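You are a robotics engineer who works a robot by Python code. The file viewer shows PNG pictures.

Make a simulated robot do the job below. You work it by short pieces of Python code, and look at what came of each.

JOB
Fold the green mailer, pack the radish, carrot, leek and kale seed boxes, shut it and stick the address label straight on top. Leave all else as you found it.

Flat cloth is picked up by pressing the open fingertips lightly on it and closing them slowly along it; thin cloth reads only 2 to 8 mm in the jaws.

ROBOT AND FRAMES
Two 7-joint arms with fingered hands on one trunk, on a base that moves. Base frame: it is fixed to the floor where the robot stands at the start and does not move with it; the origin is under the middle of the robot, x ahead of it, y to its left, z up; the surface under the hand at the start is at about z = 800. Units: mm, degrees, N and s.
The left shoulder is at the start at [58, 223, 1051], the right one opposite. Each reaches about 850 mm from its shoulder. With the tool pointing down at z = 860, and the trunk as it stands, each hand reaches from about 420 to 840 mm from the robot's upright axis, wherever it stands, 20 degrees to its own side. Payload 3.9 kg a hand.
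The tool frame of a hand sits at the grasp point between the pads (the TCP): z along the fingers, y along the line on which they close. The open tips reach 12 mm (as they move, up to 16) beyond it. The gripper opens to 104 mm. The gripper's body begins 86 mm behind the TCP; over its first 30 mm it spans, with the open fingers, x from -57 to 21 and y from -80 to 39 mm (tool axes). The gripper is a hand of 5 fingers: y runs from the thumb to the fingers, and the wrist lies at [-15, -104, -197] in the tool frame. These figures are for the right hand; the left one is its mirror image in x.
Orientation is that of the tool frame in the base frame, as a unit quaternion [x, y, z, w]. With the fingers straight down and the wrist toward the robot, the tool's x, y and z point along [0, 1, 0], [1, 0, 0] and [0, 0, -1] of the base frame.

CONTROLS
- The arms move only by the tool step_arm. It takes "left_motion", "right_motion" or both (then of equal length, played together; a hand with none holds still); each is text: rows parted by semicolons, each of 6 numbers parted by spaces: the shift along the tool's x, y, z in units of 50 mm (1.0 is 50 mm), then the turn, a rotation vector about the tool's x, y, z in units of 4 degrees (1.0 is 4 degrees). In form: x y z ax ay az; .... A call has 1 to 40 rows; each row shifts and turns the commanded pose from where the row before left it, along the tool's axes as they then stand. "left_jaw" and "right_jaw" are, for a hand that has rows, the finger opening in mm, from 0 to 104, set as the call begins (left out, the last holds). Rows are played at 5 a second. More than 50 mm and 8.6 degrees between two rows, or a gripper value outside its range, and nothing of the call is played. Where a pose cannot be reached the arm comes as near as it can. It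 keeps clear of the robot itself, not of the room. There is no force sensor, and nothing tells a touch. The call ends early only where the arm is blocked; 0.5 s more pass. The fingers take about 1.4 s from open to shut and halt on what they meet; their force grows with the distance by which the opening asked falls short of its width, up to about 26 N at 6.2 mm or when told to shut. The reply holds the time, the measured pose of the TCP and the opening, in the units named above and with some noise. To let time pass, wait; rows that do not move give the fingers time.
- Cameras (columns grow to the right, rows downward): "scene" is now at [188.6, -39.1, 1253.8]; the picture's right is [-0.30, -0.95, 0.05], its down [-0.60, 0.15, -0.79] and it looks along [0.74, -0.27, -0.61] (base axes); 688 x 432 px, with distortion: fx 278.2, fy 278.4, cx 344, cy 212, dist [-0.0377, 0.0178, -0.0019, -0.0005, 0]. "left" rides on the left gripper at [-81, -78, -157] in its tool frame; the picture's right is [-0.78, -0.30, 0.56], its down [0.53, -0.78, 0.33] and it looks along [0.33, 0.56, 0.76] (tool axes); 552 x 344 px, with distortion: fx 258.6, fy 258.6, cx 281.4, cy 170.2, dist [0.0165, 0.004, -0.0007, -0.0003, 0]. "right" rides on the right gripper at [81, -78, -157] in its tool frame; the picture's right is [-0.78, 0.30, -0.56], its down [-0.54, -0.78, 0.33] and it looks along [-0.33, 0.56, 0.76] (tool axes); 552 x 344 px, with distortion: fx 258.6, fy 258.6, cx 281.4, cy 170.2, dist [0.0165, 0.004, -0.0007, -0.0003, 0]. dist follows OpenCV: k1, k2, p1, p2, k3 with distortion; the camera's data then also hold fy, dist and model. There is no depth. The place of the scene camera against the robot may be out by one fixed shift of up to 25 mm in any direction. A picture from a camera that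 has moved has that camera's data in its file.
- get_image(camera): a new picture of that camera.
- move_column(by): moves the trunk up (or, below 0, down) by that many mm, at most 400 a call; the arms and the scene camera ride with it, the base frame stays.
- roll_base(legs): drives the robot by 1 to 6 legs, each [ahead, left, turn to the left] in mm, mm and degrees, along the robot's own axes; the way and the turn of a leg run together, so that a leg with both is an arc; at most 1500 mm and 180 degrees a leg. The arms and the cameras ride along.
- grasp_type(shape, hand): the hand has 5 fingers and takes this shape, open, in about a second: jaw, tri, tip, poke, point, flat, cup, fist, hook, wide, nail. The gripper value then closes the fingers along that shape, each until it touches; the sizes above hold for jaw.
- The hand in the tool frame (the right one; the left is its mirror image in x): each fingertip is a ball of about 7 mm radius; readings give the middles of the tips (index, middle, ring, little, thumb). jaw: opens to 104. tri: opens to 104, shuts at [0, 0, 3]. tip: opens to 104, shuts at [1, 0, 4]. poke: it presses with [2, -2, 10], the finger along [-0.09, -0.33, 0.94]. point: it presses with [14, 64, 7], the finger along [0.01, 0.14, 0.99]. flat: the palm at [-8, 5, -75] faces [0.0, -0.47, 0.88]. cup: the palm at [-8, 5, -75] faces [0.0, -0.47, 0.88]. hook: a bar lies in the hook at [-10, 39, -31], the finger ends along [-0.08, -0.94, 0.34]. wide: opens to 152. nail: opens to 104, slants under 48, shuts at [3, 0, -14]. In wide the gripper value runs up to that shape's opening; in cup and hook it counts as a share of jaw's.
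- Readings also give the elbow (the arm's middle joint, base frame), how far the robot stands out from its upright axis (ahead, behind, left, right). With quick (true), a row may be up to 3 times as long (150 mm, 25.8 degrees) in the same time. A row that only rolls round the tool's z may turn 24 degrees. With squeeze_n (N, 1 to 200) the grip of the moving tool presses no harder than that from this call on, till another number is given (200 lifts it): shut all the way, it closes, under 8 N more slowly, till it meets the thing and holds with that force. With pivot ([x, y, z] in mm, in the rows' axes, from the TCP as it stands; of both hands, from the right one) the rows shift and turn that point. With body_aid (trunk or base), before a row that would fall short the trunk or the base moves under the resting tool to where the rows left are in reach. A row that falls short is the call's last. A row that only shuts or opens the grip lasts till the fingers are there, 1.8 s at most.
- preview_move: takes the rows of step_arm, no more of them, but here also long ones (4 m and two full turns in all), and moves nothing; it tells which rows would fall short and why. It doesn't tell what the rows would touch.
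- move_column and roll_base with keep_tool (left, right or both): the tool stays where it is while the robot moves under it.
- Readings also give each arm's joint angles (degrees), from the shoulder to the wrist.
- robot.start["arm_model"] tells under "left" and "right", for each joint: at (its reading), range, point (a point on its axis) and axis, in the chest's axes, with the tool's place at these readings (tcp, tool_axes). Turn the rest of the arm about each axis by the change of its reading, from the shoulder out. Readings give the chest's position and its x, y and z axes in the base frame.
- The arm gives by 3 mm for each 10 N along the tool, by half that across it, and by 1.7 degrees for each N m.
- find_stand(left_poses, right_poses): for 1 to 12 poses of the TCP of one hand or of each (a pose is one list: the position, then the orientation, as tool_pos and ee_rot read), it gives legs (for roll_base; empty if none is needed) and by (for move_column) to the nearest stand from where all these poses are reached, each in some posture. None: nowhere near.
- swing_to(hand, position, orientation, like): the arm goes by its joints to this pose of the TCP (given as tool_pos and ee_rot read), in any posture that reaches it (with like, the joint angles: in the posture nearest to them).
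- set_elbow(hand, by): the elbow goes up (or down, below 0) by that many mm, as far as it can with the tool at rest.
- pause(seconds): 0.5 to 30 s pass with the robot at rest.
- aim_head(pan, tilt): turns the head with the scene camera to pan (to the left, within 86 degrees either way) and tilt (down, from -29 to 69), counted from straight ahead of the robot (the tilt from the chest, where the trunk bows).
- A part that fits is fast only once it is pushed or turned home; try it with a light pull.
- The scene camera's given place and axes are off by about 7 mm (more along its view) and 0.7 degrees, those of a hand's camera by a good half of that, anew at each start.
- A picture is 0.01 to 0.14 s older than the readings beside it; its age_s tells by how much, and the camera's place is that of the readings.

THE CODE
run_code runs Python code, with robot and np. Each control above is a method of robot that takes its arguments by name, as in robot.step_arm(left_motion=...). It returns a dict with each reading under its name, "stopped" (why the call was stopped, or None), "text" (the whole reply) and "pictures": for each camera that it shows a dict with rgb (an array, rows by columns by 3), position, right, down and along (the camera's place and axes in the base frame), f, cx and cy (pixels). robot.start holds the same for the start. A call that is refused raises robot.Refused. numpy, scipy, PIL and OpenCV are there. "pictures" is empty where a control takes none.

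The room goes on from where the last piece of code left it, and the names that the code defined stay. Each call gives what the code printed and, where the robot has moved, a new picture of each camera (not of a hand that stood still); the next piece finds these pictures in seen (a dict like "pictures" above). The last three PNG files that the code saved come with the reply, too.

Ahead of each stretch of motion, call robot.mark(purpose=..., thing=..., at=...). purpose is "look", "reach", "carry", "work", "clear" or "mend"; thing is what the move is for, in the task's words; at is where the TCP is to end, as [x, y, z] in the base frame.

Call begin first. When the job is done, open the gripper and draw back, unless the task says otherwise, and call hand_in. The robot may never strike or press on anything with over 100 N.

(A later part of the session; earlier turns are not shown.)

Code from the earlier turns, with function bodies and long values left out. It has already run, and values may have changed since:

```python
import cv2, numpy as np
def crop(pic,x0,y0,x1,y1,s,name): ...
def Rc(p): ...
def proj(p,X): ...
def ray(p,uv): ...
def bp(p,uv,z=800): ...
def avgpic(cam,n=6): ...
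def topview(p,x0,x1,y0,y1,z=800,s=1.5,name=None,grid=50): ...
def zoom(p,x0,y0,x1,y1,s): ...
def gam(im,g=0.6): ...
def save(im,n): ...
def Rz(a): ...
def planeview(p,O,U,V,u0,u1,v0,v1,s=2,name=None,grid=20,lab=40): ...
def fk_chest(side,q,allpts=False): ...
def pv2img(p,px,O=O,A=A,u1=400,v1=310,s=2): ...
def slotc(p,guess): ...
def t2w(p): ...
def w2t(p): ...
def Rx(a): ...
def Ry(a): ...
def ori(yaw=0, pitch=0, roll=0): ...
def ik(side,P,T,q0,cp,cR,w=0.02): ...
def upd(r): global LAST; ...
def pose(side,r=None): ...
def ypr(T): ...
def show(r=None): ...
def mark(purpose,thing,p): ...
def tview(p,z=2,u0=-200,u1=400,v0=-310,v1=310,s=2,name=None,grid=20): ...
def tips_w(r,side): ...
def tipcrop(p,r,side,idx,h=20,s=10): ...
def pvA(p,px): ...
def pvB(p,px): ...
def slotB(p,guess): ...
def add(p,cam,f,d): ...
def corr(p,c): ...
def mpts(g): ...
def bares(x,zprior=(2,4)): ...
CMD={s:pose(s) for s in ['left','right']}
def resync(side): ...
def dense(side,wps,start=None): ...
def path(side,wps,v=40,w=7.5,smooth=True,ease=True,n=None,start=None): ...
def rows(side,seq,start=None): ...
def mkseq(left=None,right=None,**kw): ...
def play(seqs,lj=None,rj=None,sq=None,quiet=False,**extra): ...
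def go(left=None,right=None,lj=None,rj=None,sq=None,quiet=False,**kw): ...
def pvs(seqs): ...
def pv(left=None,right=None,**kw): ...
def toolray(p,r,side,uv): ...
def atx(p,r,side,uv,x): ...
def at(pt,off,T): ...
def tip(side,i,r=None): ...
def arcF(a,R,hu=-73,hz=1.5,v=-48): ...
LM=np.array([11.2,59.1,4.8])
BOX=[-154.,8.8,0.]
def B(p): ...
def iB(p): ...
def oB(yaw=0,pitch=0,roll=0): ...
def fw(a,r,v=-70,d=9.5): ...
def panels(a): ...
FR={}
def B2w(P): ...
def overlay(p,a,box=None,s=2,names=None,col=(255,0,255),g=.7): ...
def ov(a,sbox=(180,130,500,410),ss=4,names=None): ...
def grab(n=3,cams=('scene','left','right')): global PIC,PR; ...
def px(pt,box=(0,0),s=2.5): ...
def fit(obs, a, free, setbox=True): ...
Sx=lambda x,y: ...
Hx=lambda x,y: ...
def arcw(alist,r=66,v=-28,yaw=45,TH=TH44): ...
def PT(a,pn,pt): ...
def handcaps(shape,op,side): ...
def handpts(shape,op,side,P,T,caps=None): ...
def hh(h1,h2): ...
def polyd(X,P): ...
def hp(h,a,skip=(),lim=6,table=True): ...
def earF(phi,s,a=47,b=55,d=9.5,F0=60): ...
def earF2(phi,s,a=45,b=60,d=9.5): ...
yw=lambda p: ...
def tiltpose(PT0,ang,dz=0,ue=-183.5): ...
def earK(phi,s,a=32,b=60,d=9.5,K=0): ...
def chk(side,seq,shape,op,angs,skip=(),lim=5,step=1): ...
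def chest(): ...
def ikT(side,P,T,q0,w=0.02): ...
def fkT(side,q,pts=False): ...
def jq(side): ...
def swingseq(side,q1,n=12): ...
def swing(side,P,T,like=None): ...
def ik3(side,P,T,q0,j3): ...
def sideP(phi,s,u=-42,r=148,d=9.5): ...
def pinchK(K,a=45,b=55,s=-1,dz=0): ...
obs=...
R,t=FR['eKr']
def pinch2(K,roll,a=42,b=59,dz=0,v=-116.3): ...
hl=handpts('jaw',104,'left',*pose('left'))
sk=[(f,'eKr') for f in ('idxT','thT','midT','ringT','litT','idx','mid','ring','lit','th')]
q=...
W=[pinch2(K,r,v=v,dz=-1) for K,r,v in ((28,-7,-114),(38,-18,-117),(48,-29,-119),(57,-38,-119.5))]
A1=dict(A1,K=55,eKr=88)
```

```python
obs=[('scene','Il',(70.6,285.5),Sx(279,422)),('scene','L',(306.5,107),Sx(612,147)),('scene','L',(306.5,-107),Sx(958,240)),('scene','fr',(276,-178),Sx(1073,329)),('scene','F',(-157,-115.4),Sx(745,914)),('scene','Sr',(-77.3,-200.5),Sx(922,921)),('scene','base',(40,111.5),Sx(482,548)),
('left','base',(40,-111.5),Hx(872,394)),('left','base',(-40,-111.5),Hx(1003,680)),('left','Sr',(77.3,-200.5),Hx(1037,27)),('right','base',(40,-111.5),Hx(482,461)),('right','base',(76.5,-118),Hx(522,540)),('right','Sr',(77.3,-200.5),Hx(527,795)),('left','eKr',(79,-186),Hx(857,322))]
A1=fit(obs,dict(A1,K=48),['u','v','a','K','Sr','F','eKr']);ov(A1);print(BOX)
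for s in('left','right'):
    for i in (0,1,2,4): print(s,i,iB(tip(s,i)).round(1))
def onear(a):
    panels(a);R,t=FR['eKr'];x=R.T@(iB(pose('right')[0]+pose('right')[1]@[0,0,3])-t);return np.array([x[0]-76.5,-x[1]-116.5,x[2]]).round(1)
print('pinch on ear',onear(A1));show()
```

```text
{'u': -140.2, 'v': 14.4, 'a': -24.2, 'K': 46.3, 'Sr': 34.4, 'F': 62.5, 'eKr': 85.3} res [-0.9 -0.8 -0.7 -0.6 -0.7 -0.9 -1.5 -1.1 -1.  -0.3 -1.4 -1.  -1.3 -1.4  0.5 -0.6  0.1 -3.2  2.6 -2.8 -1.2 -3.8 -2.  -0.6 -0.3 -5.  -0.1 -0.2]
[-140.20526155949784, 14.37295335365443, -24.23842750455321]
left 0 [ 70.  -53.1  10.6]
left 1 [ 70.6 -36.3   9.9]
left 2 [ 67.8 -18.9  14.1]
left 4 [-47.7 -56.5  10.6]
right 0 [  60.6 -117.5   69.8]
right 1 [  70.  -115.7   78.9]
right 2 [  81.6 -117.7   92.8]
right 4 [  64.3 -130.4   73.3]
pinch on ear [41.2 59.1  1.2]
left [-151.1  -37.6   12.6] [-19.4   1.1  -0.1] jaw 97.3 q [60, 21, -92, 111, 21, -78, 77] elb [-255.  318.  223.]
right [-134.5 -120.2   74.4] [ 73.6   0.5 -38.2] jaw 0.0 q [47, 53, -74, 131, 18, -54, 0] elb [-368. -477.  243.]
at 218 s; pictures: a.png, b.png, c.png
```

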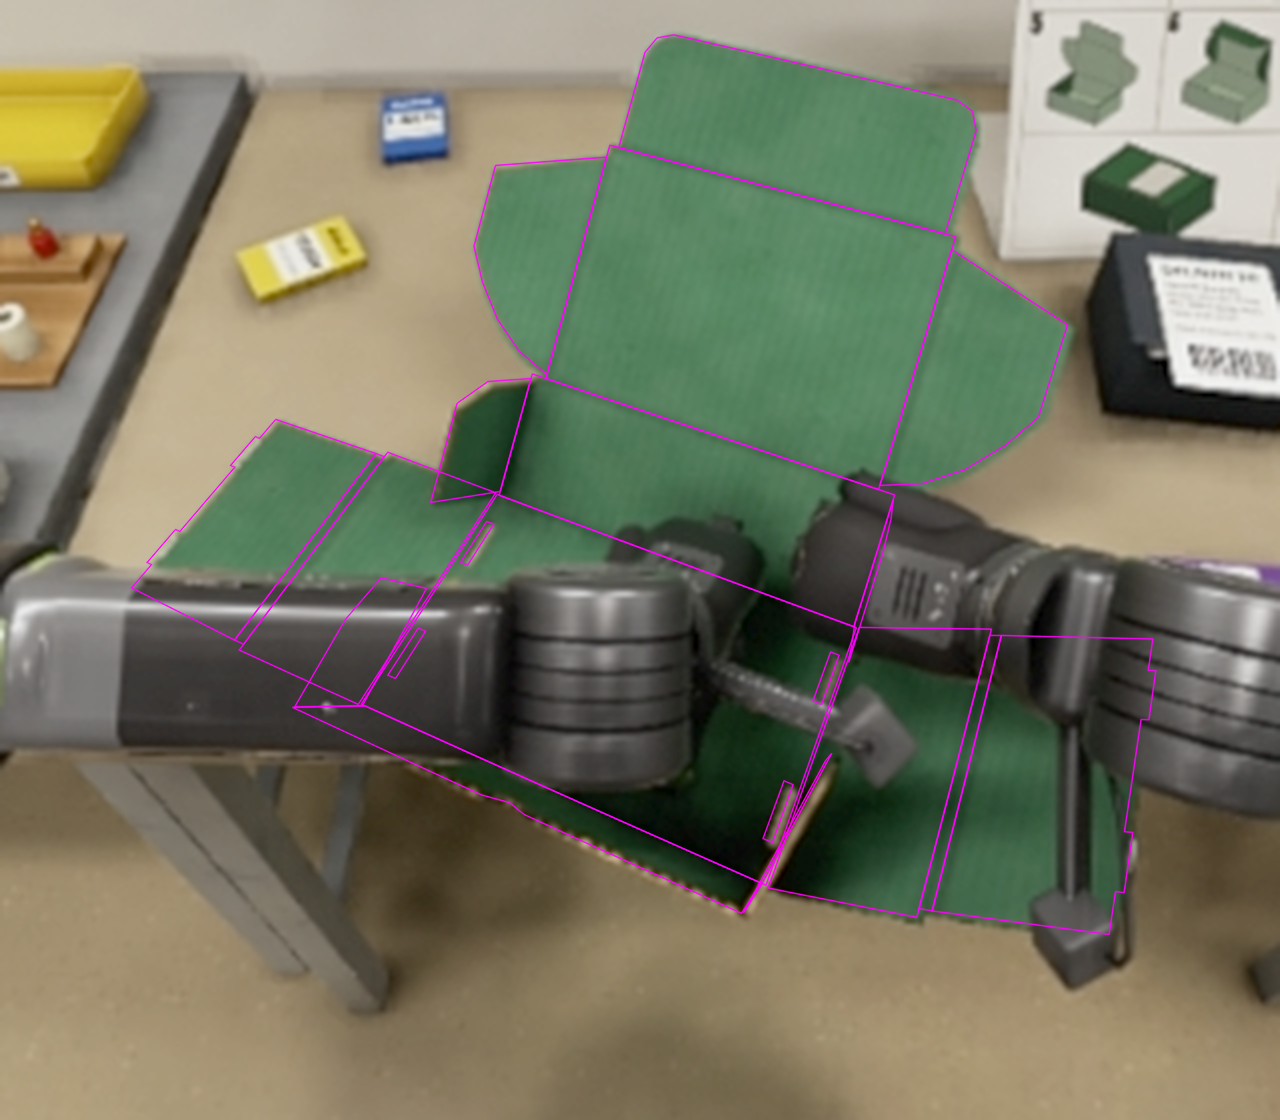

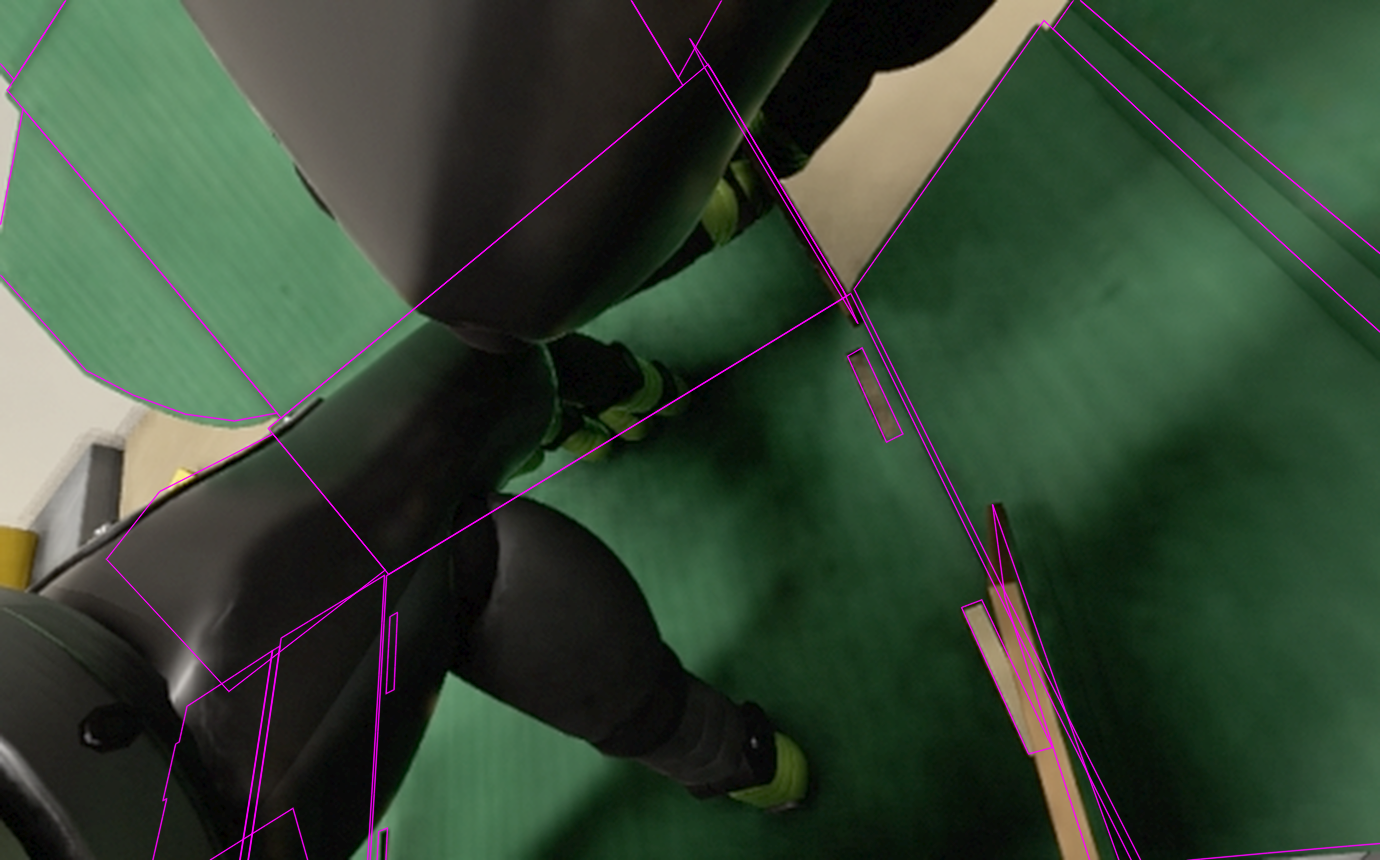

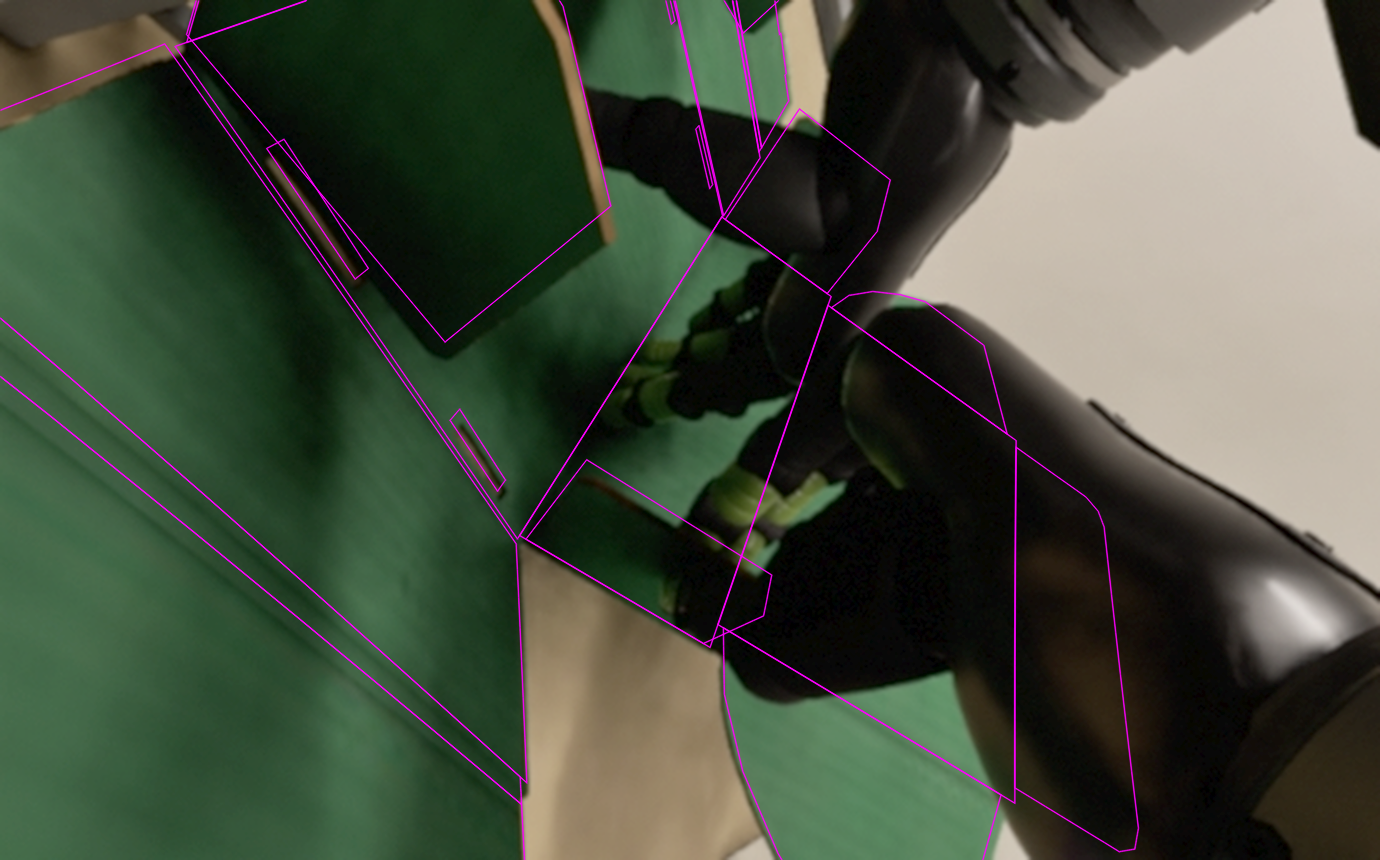

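```python
TLH=oB(0,0);LH1=at(B([67,38,9]),LM,TLH);LH1[0][2]=9.5
P0=CMD['left'][0]
WL=[(P0+[-3,1,9],None),(LH1[0]+[-3,0,8],TLH),LH1]
SL=path('left',WL,v=22,w=5);chk('left',SL,'jaw',104,A1,skip=[(f,'base') for f in ('idxT','thT','midT','ringT')]+[(f,'table') for f in ('idxT','thT','midT','ringT')])
hl=handpts('jaw',104,'left',LH1[0]+[0,0,3],TLH);q=jq('right')
def oY(P_T,dy): return (P_T[0],Rz(dy)@P_T[1])
WR=[oY(pinch2(K,r,a=41.2,v=v,dz=dz),dy) for K,r,v,dz,dy in ((52,-38,-123,-6.5,6),(60,-38,-121.5,-6,4),(70,-36,-120,-5,2),(82,-32,-119,-4,0))]
print(CMD['right'][0].round(1),[w[0].round(1) for w in WR])
for w,K in zip(WR,(52,60,70,82)):
    h=handpts('jaw',3,'right',*w);a=dict(A1,K=K,eKr=87);print(K,hp(h,a,lim=14,skip=sk),hh(hl,h),hp(hl,a,lim=8,table=False,skip=[(f,'base') for f in ('idxT','thT','midT','ringT')]))
print(len(SL));pvs({'left':SL})
```

```text
0 [ 10. -50.  16.] {('idxT', 'K'): 4, ('idxT', 'table'): 4, ('midT', 'table'): 4}
5 [ 8. 27. 10.] {('idxT', 'K'): 2, ('midT', 'K'): 2, ('ringT', 'K'): 4, ('idxT', 'table'): -2, ('thT', 'table'): -2, ('midT', 'table'): -2, ('ringT', 'table'): 2}
[-135.  -119.7   70.2] [array([-141.9, -119.8,   66.2]), array([-149.8, -114.5,   63. ]), array([-159. , -108.8,   57.8]), array([-168.8, -103.3,   49.1])]
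52 {} (64, 'cam', 'palm') {('idxT', 'K'): 4, ('midT', 'K'): 4, ('ringT', 'K'): 6}
60 {} (58, 'cam', 'palm') {('idxT', 'K'): 4, ('midT', 'K'): 4, ('ringT', 'K'): 6}
70 {} (53, 'cam', 'palm') {('idxT', 'K'): 3, ('midT', 'K'): 3, ('ringT', 'K'): 5}
82 {} (51, 'cam', 'palm') {('idxT', 'K'): 2, ('midT', 'K'): 2, ('ringT', 'K'): 3, ('litT', 'K'): 5}
6
6 rows: every row is in reach
left fingertips at the last pose, as now bent (base frame): [[558.0, -53.0, 808.0], [571.0, -42.0, 807.0], [582.0, -28.0, 811.0], [590.0, -15.0, 830.0], [475.0, 31.0, 809.0]]
at 218 s; pictures: scene
```

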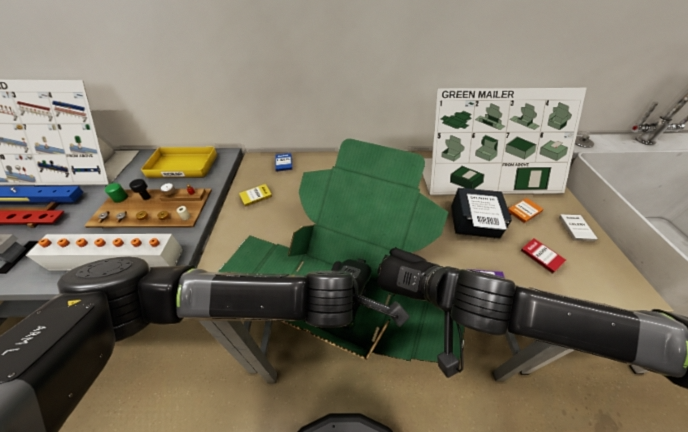

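```python
mark('mend','base of the green mailer',LH1[0])
SL=path('left',WL,v=18,w=5)
play({'left':SL,'right':path('right',[(CMD['right'][0]+[0,0,-1.5],None)],n=2)})
mark('work','back wall of the green mailer',WR[2][0])
go(None,WR[:3],v=6,w=4)
grab(2);A1=dict(A1,K=70,eKr=87);ov(A1)
```

```text
left [-121.6   35.3   13.2] [-24.    0.9   0.2] err [ 0.4 -0.2  3.7] [-0.1 -0.9  0.2] w 98.6 q [62, 34, -92, 114, 26, -66, 67]
right [-134.5 -119.7   74.3] [ 73.5   0.6 -38.3] err [ 0.5 -0.   5.6] [ 0.5 -0.5 -0. ] w 0.0 q [46, 53, -74, 131, 18, -54, 0]
right [-157.  -107.9   65.2] [ 68.    0.4 -36.7] err [2.  0.9 7.4] [ 0.1 -0.8  0.2] w 0.0 q [44, 49, -75, 134, 11, -63, 8]
at 222 s; pictures: scene, right, left, a.png, b.png, c.png
```

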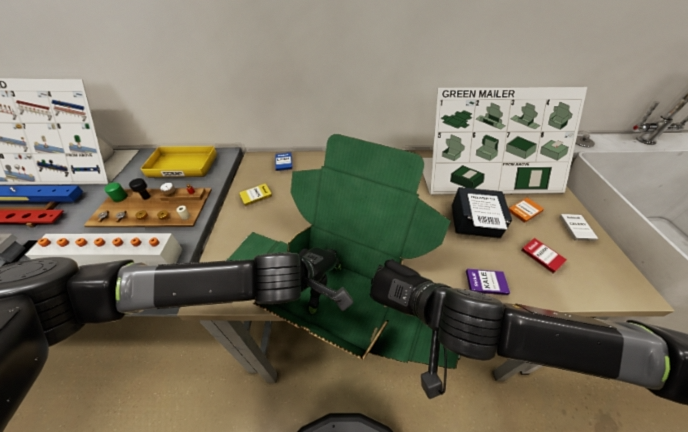

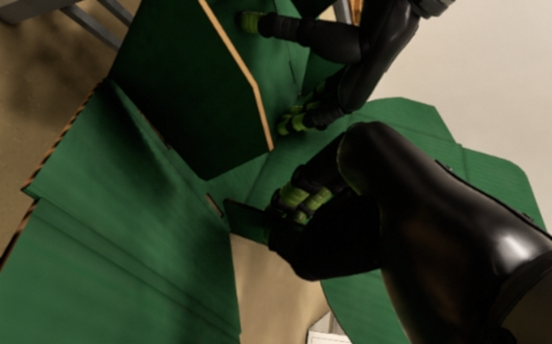

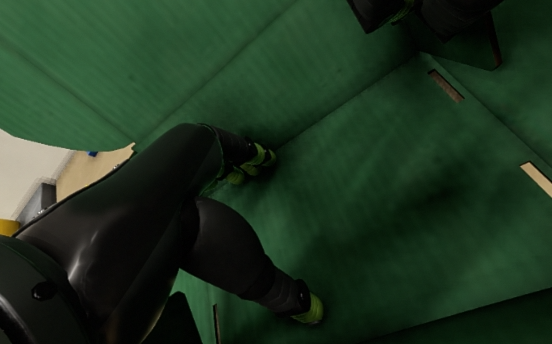

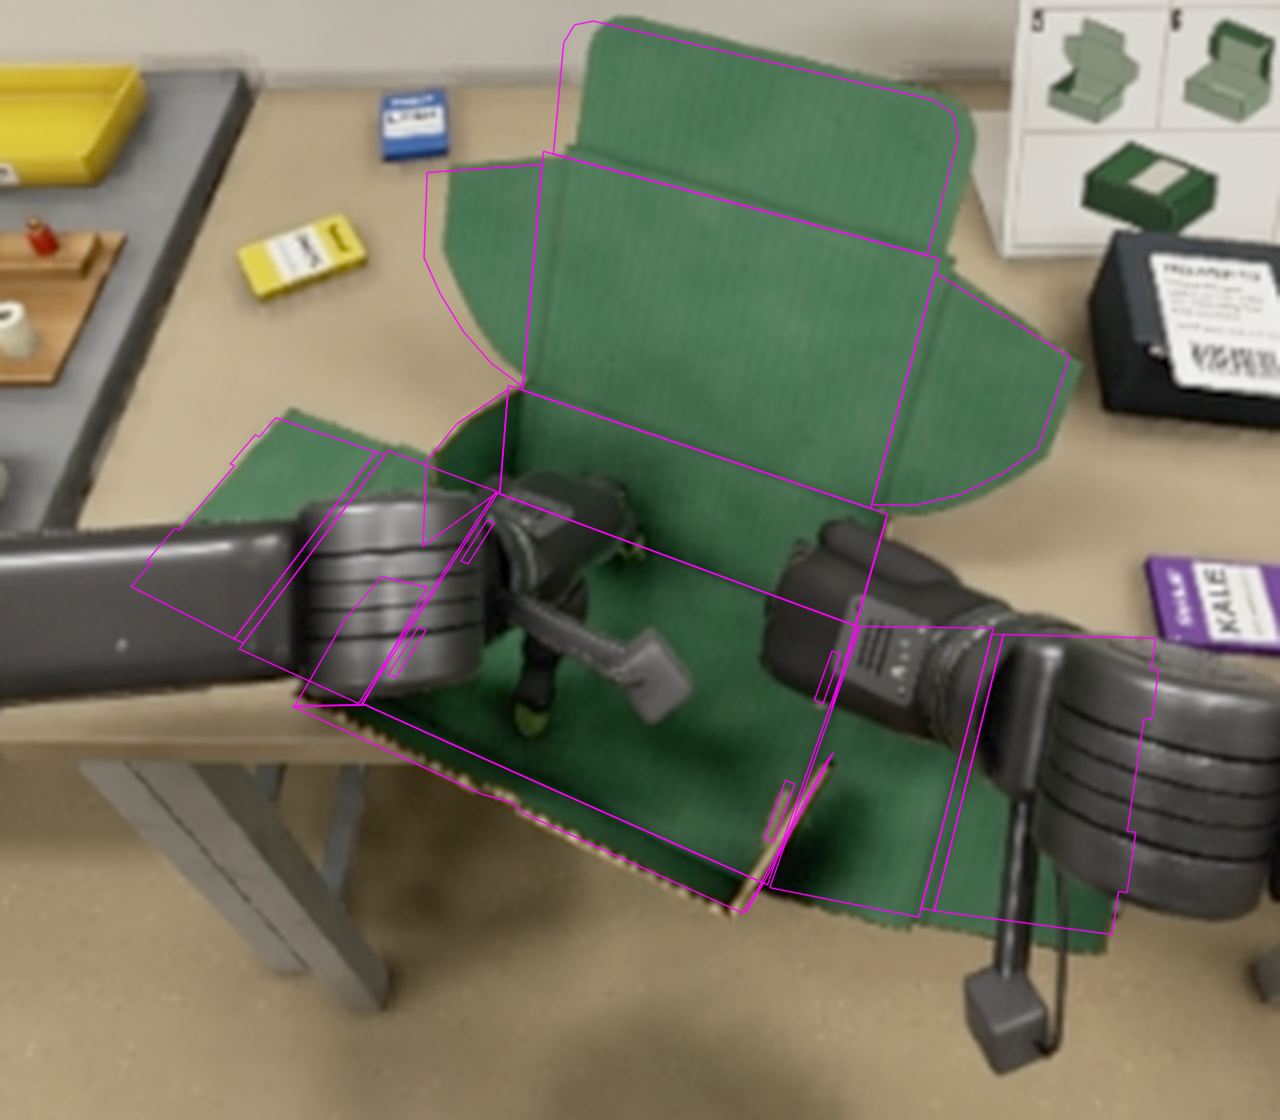

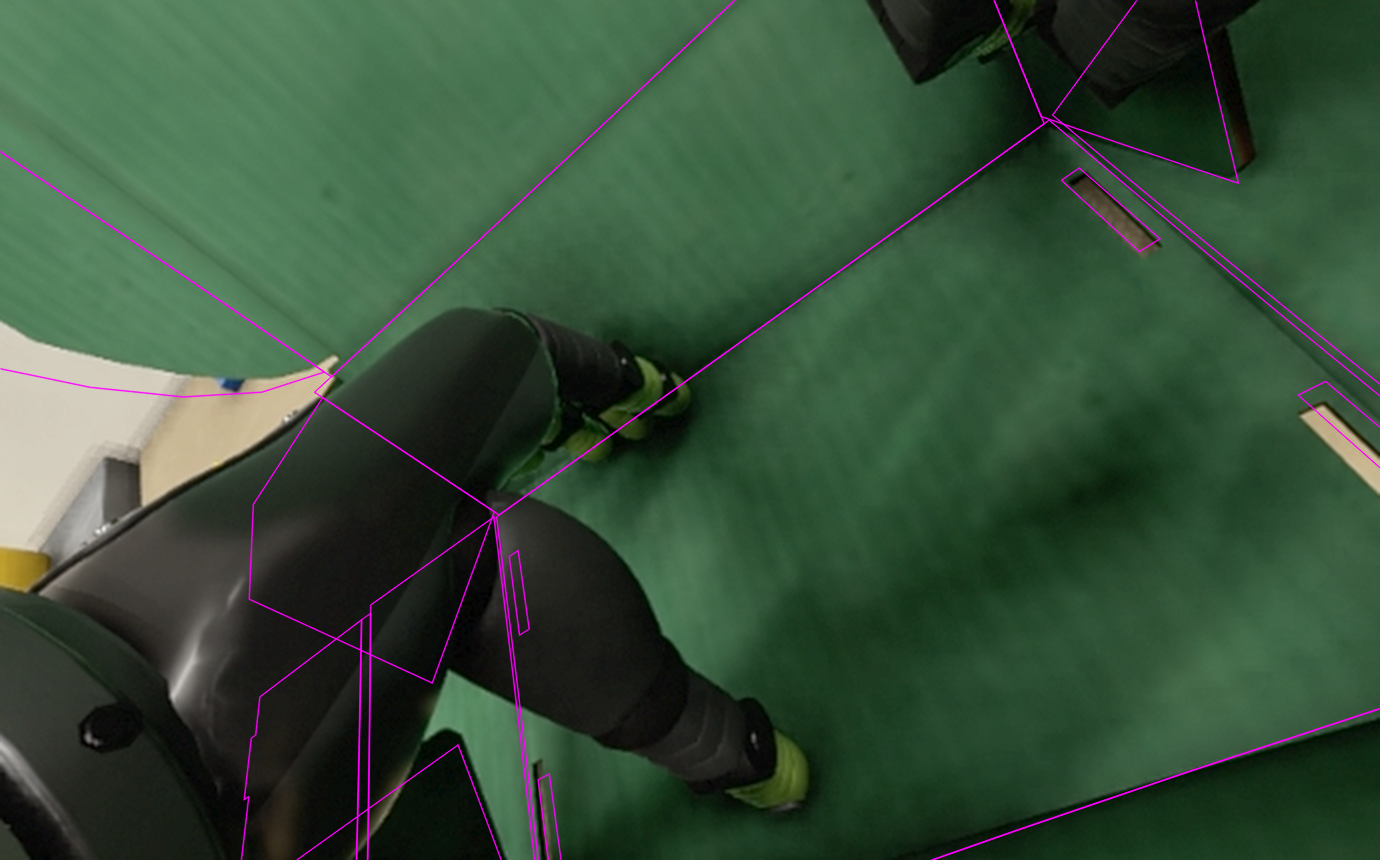

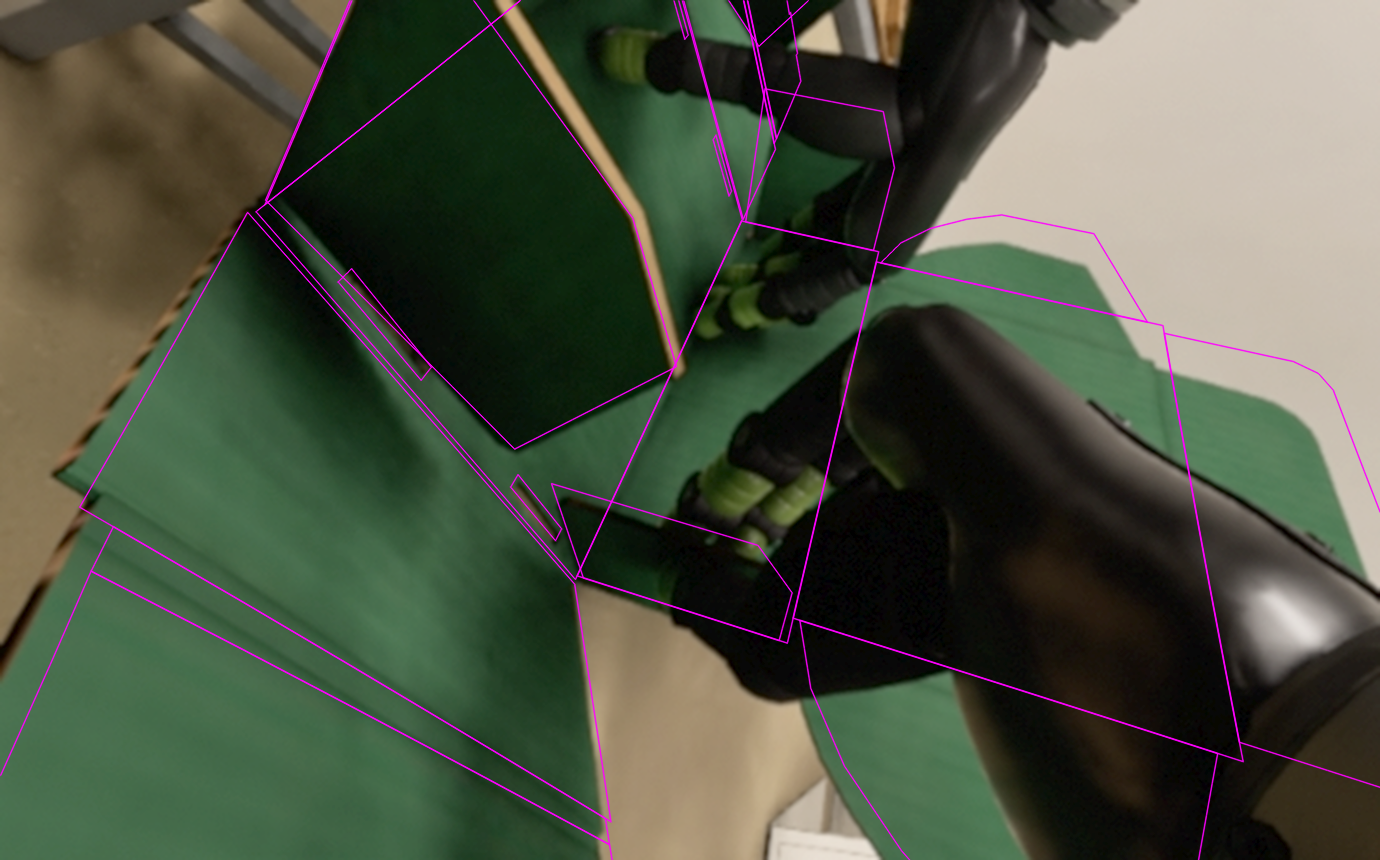

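```python
obs=[('scene','Il',(70.6,285.5),Sx(290,409)),('scene','L',(306.5,107),Sx(569,146)),('scene','L',(306.5,-107),Sx(956,260)),('scene','fr',(276,-178),Sx(1082,366)),('scene','fl',(276,178),Sx(450,164)),('scene','F',(-157,-115.4),Sx(733,914)),('scene','Sr',(-77.3,-200.5),Sx(912,927)),('scene','Ir',(-70.6,-285.5),Sx(1106,951)),
('left','base',(40,-111.5),Hx(1115,214)),('left','base',(76.5,-118),Hx(1053,130)),('right','base',(40,-111.5),Hx(538,510)),('right','base',(76.5,-118),Hx(575,581)),('right','Sr',(77.3,-200.5),Hx(605,826)),('left','eKr',(79,-186),Hx(1250,165)),('right','eKr',(79,-186),Hx(563,498))]
A1=fit(obs,dict(A1,K=66),['u','v','a','K','Sr','F','eKr','L']);ov(A1);print(BOX)
for s in('left','right'):
    for i in (0,1,2,4): print(s,i,iB(tip(s,i)).round(1))
print('pinch on ear',onear(A1))
```

```text
{'u': -138.5, 'v': 14.3, 'a': -26.0, 'K': 66.8, 'Sr': 34.3, 'F': 62.4, 'eKr': 84.5, 'L': 0.7} res [-0.8 -0.5 -1.3 -0.7 -1.4 -0.9 -1.1 -2.2 -0.3 -0.4 -0.4 -0.1 -0.7 -0.9 -1.  -0.9 -0.3 -1.5  2.4 -4.3 -1.7 -1.3 -1.8 -0.3 -1.5 -0.4 -0.6 -1.6 -2.4 -1.4]
[-138.48697113055977, 14.287327756087159, -26.0439410847625]
left 0 [64.4 22.3 10.8]
left 1 [65.4 38.6 10.1]
left 2 [64.1 56.5 14.4]
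left 4 [-53.9  24.   11.4]
right 0 [  34.2 -115.9   58.4]
right 1 [  48.3 -113.6   68.4]
right 2 [  56.9 -113.8   84.5]
right 4 [  38.2 -126.5   63.5]
pinch on ear [41.5 58.7  4.4]
at 222 s; pictures: a.png, b.png, c.png
```

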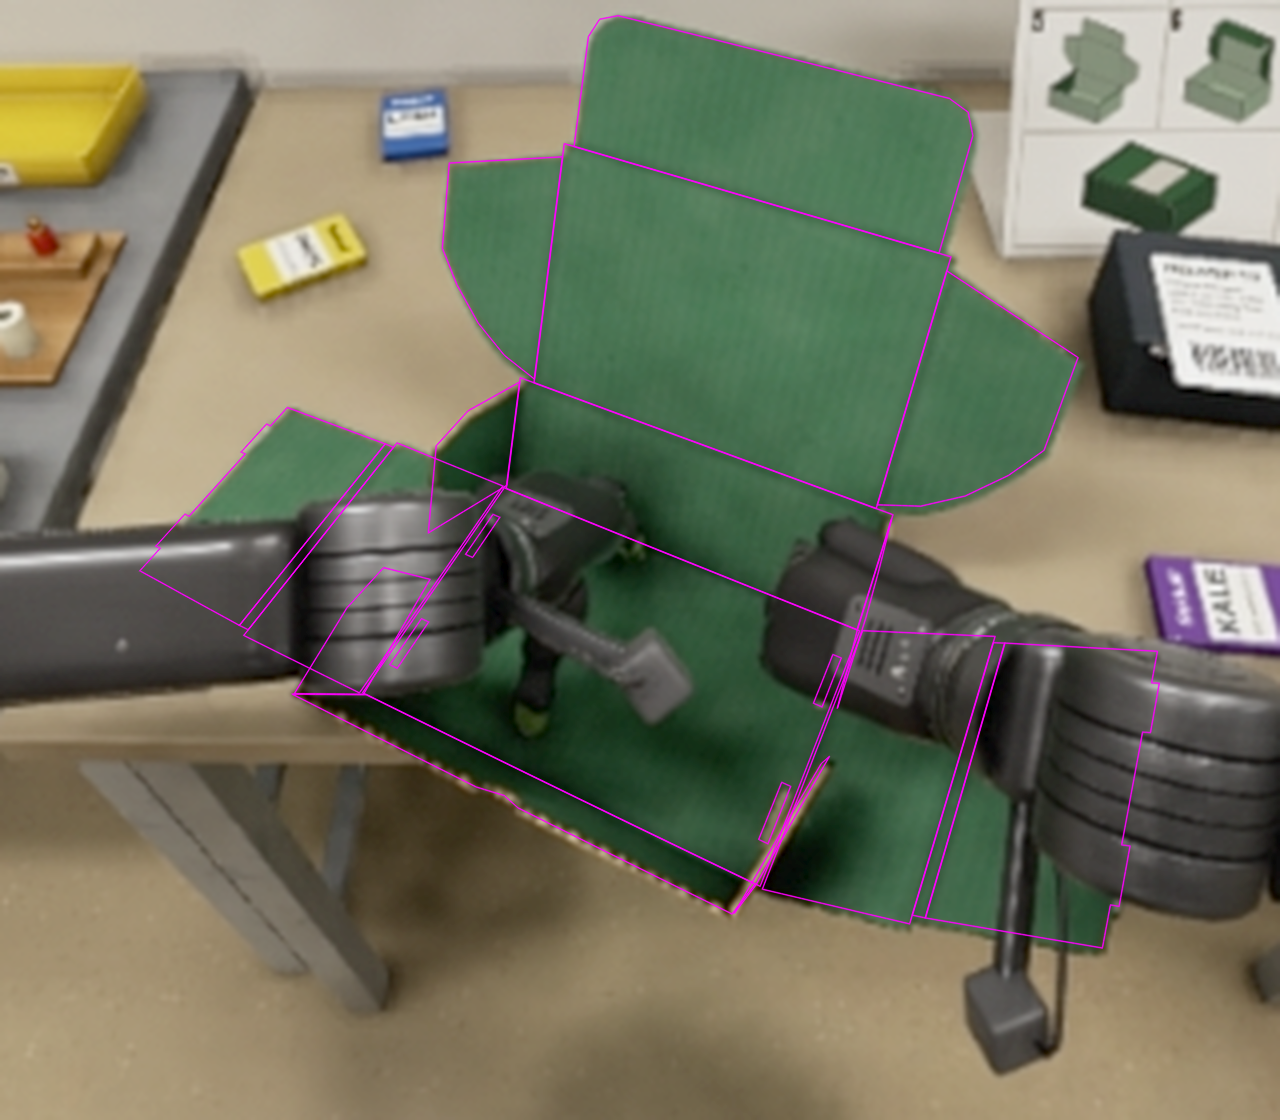

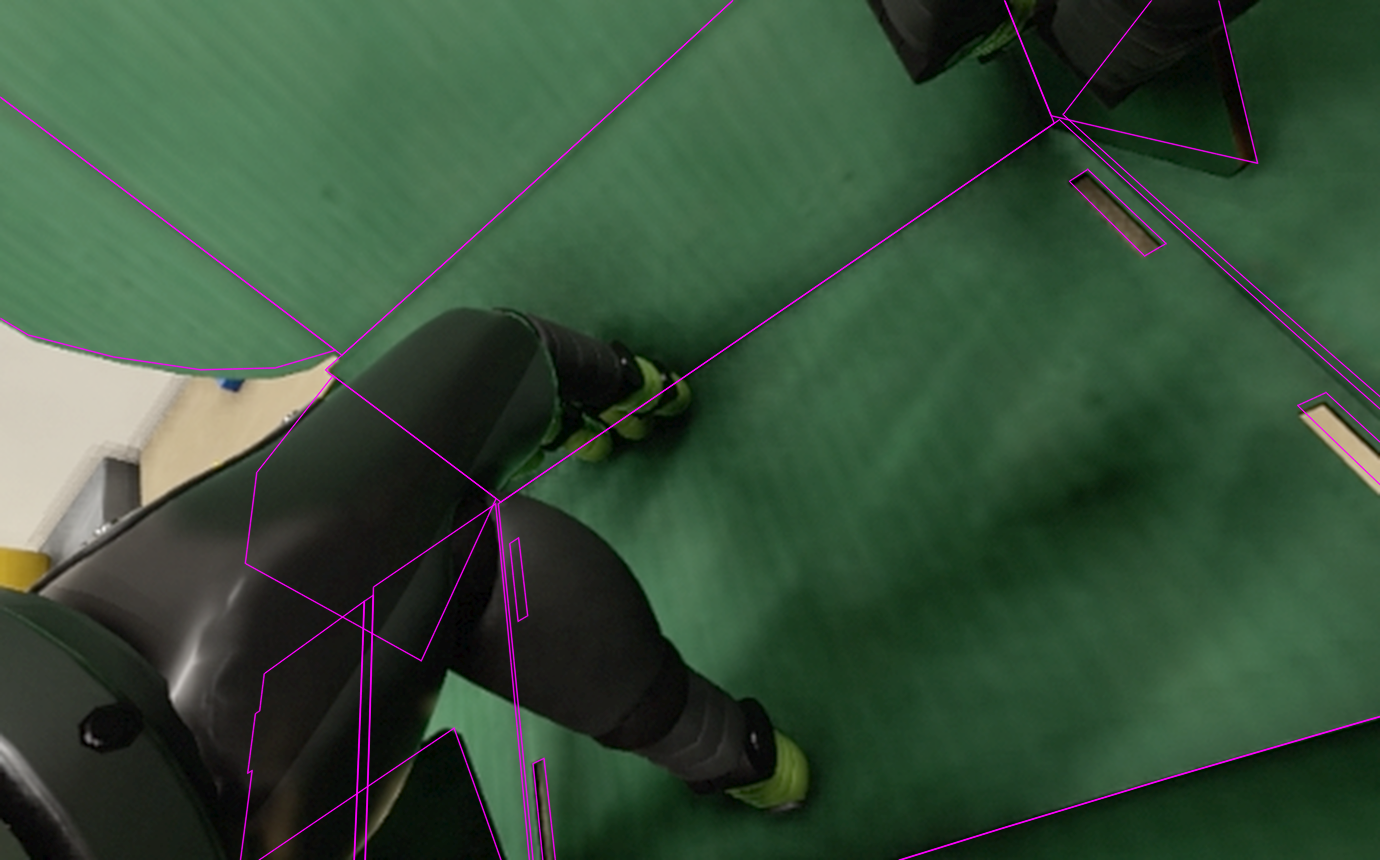

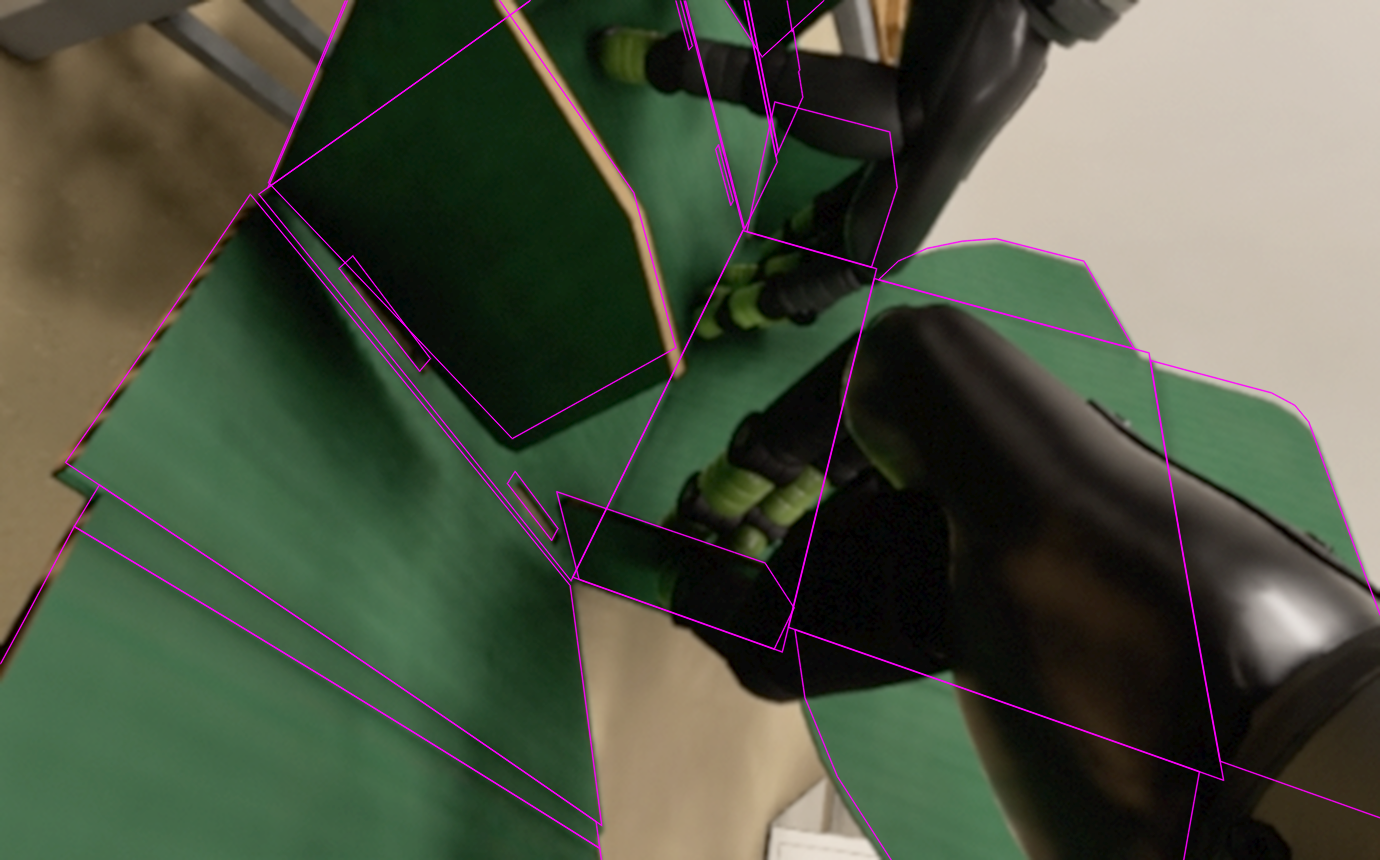

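```python
BOX0=list(BOX);piv=B([65,38,0]);Lc=CMD['left']
def boxrot(d):
    c=piv+Rz(d)@(np.array([BOX0[0],BOX0[1],0])-piv);BOX[:]=[float(c[0]),float(c[1]),BOX0[2]+d]
WR1=[oY(pinch2(K,r,a=41.5,b=58.7,v=v,dz=dz),dy) for K,r,v,dz,dy in ((75,-35,-120,-5,2.5),(81,-33,-119.5,-4.5,1),(86,-31,-119,-4,0))]
WR2=[];WL2=[]
for d in np.linspace(4,32,8):
    boxrot(d);WR2.append(pinch2(86+d/32,-31+d/32*4,a=41.5,b=58.7,v=-119,dz=-4))
    dl=d*.8;WL2.append((piv+Rz(dl)@(Lc[0]-piv),Rz(dl)@Lc[1]))
hl=handpts('jaw',104,'left',WL2[-1][0]+[0,0,3.5],WL2[-1][1]);h=handpts('jaw',3,'right',*WR2[-1]);a=dict(A1,K=88,eKr=87)
print(BOX,hp(h,a,lim=14,skip=sk),hh(hl,h),hp(hl,a,lim=8,table=False,skip=[(f,'base') for f in ('idxT','thT','midT','ringT')]))
BOX1=list(BOX);BOX[:]=BOX0
S1=path('right',WR1,v=7,w=4)
SR2=path('right',WR2,v=13,w=4,start=S1[-1]);SL2=path('left',WL2,v=13,w=4,n=len(SR2));print(len(S1),len(SR2),len(SL2))
pvs({'left':[Lc]*len(S1)+SL2,'right':S1+SR2})
print(ik3('left',*WL2[-1],jq('left'),-92),ik3('right',*WR2[-1],jq('right'),-75))
```

```text
[-124.10895346978751, -24.64984335231468, np.float64(5.956058915237499)] {} (66, 'cam', 'palm') {('idxT', 'K'): 6, ('midT', 'K'): 4, ('ringT', 'K'): 3, ('lit', 'K'): 7, ('litT', 'K'): 2}
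5 10 10
15 rows: every row is in reach
left fingertips at the last pose, as now bent (base frame): [[564.0, -57.0, 808.0], [571.0, -41.0, 807.0], [575.0, -25.0, 811.0], [576.0, -9.0, 830.0], [453.0, -18.0, 810.0]]
right fingertips at the last pose, as now bent (base frame): [[490.0, -184.0, 839.0], [505.0, -186.0, 846.0], [516.0, -189.0, 860.0], [525.0, -192.0, 875.0], [492.0, -196.0, 843.0]]
(array([ 61.51354606,  21.61633252, -92.        , 108.67737812,  22.23942733, -87.64742856,  91.89089213]), np.float64(8.640909048026294e-14)) (array([ 55.8793807 ,  54.1201303 , -75.        , 108.31661292,  79.64958697, -39.47182331, -59.53423611]), np.float64(1.9453827866725027e-12))
at 222 s; pictures: scene
```

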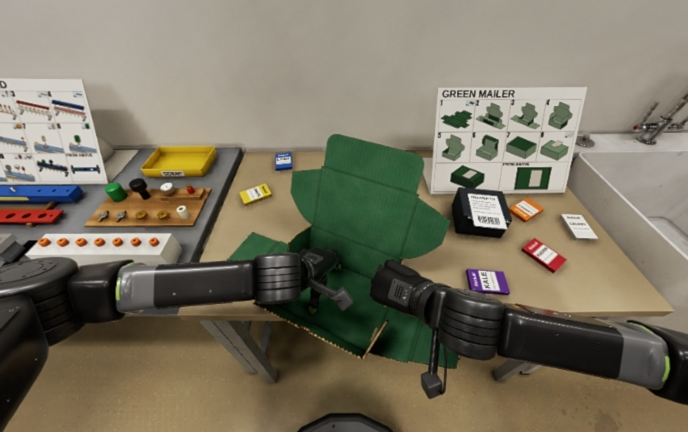

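```python
mark('work','back wall of the green mailer',S1[-1][0])
play({'right':S1})
e=pose('right')[0]-CMD['right'][0]
if abs(e).max()<8.5:
    mark('mend','green mailer, turned square again',SR2[-1][0])
    play({'left':SL2,'right':SR2});BOX[:]=BOX1
grab(2);A1=dict(A1,K=87,eKr=87,L=0);ov(A1)
```

```text
right [-170.4 -100.3   51.8] [ 64.5   0.5 -31.9] err [3.  0.8 6.2] [ 0.  -1.   0.5] w 0.0 q [42, 46, -75, 134, 12, -66, 11]
left [-122.8    7.9   13.5] [ 1.3  0.8 -0.3] err [ 0.3 -0.9  4. ] [-0.3 -0.8 -0. ] w 103.8 q [58, 22, -88, 110, 19, -89, 89]
right [ -96.5 -140.5   53.7] [ 96.1   0.5 -27.6] err [-3.3  0.6  9. ] [ 0.6 -0.6  0.1] w 0.0 q [67, 56, -88, 110, 82, -33, -56]
at 226 s; pictures: scene, right, left, a.png, b.png, c.png
```

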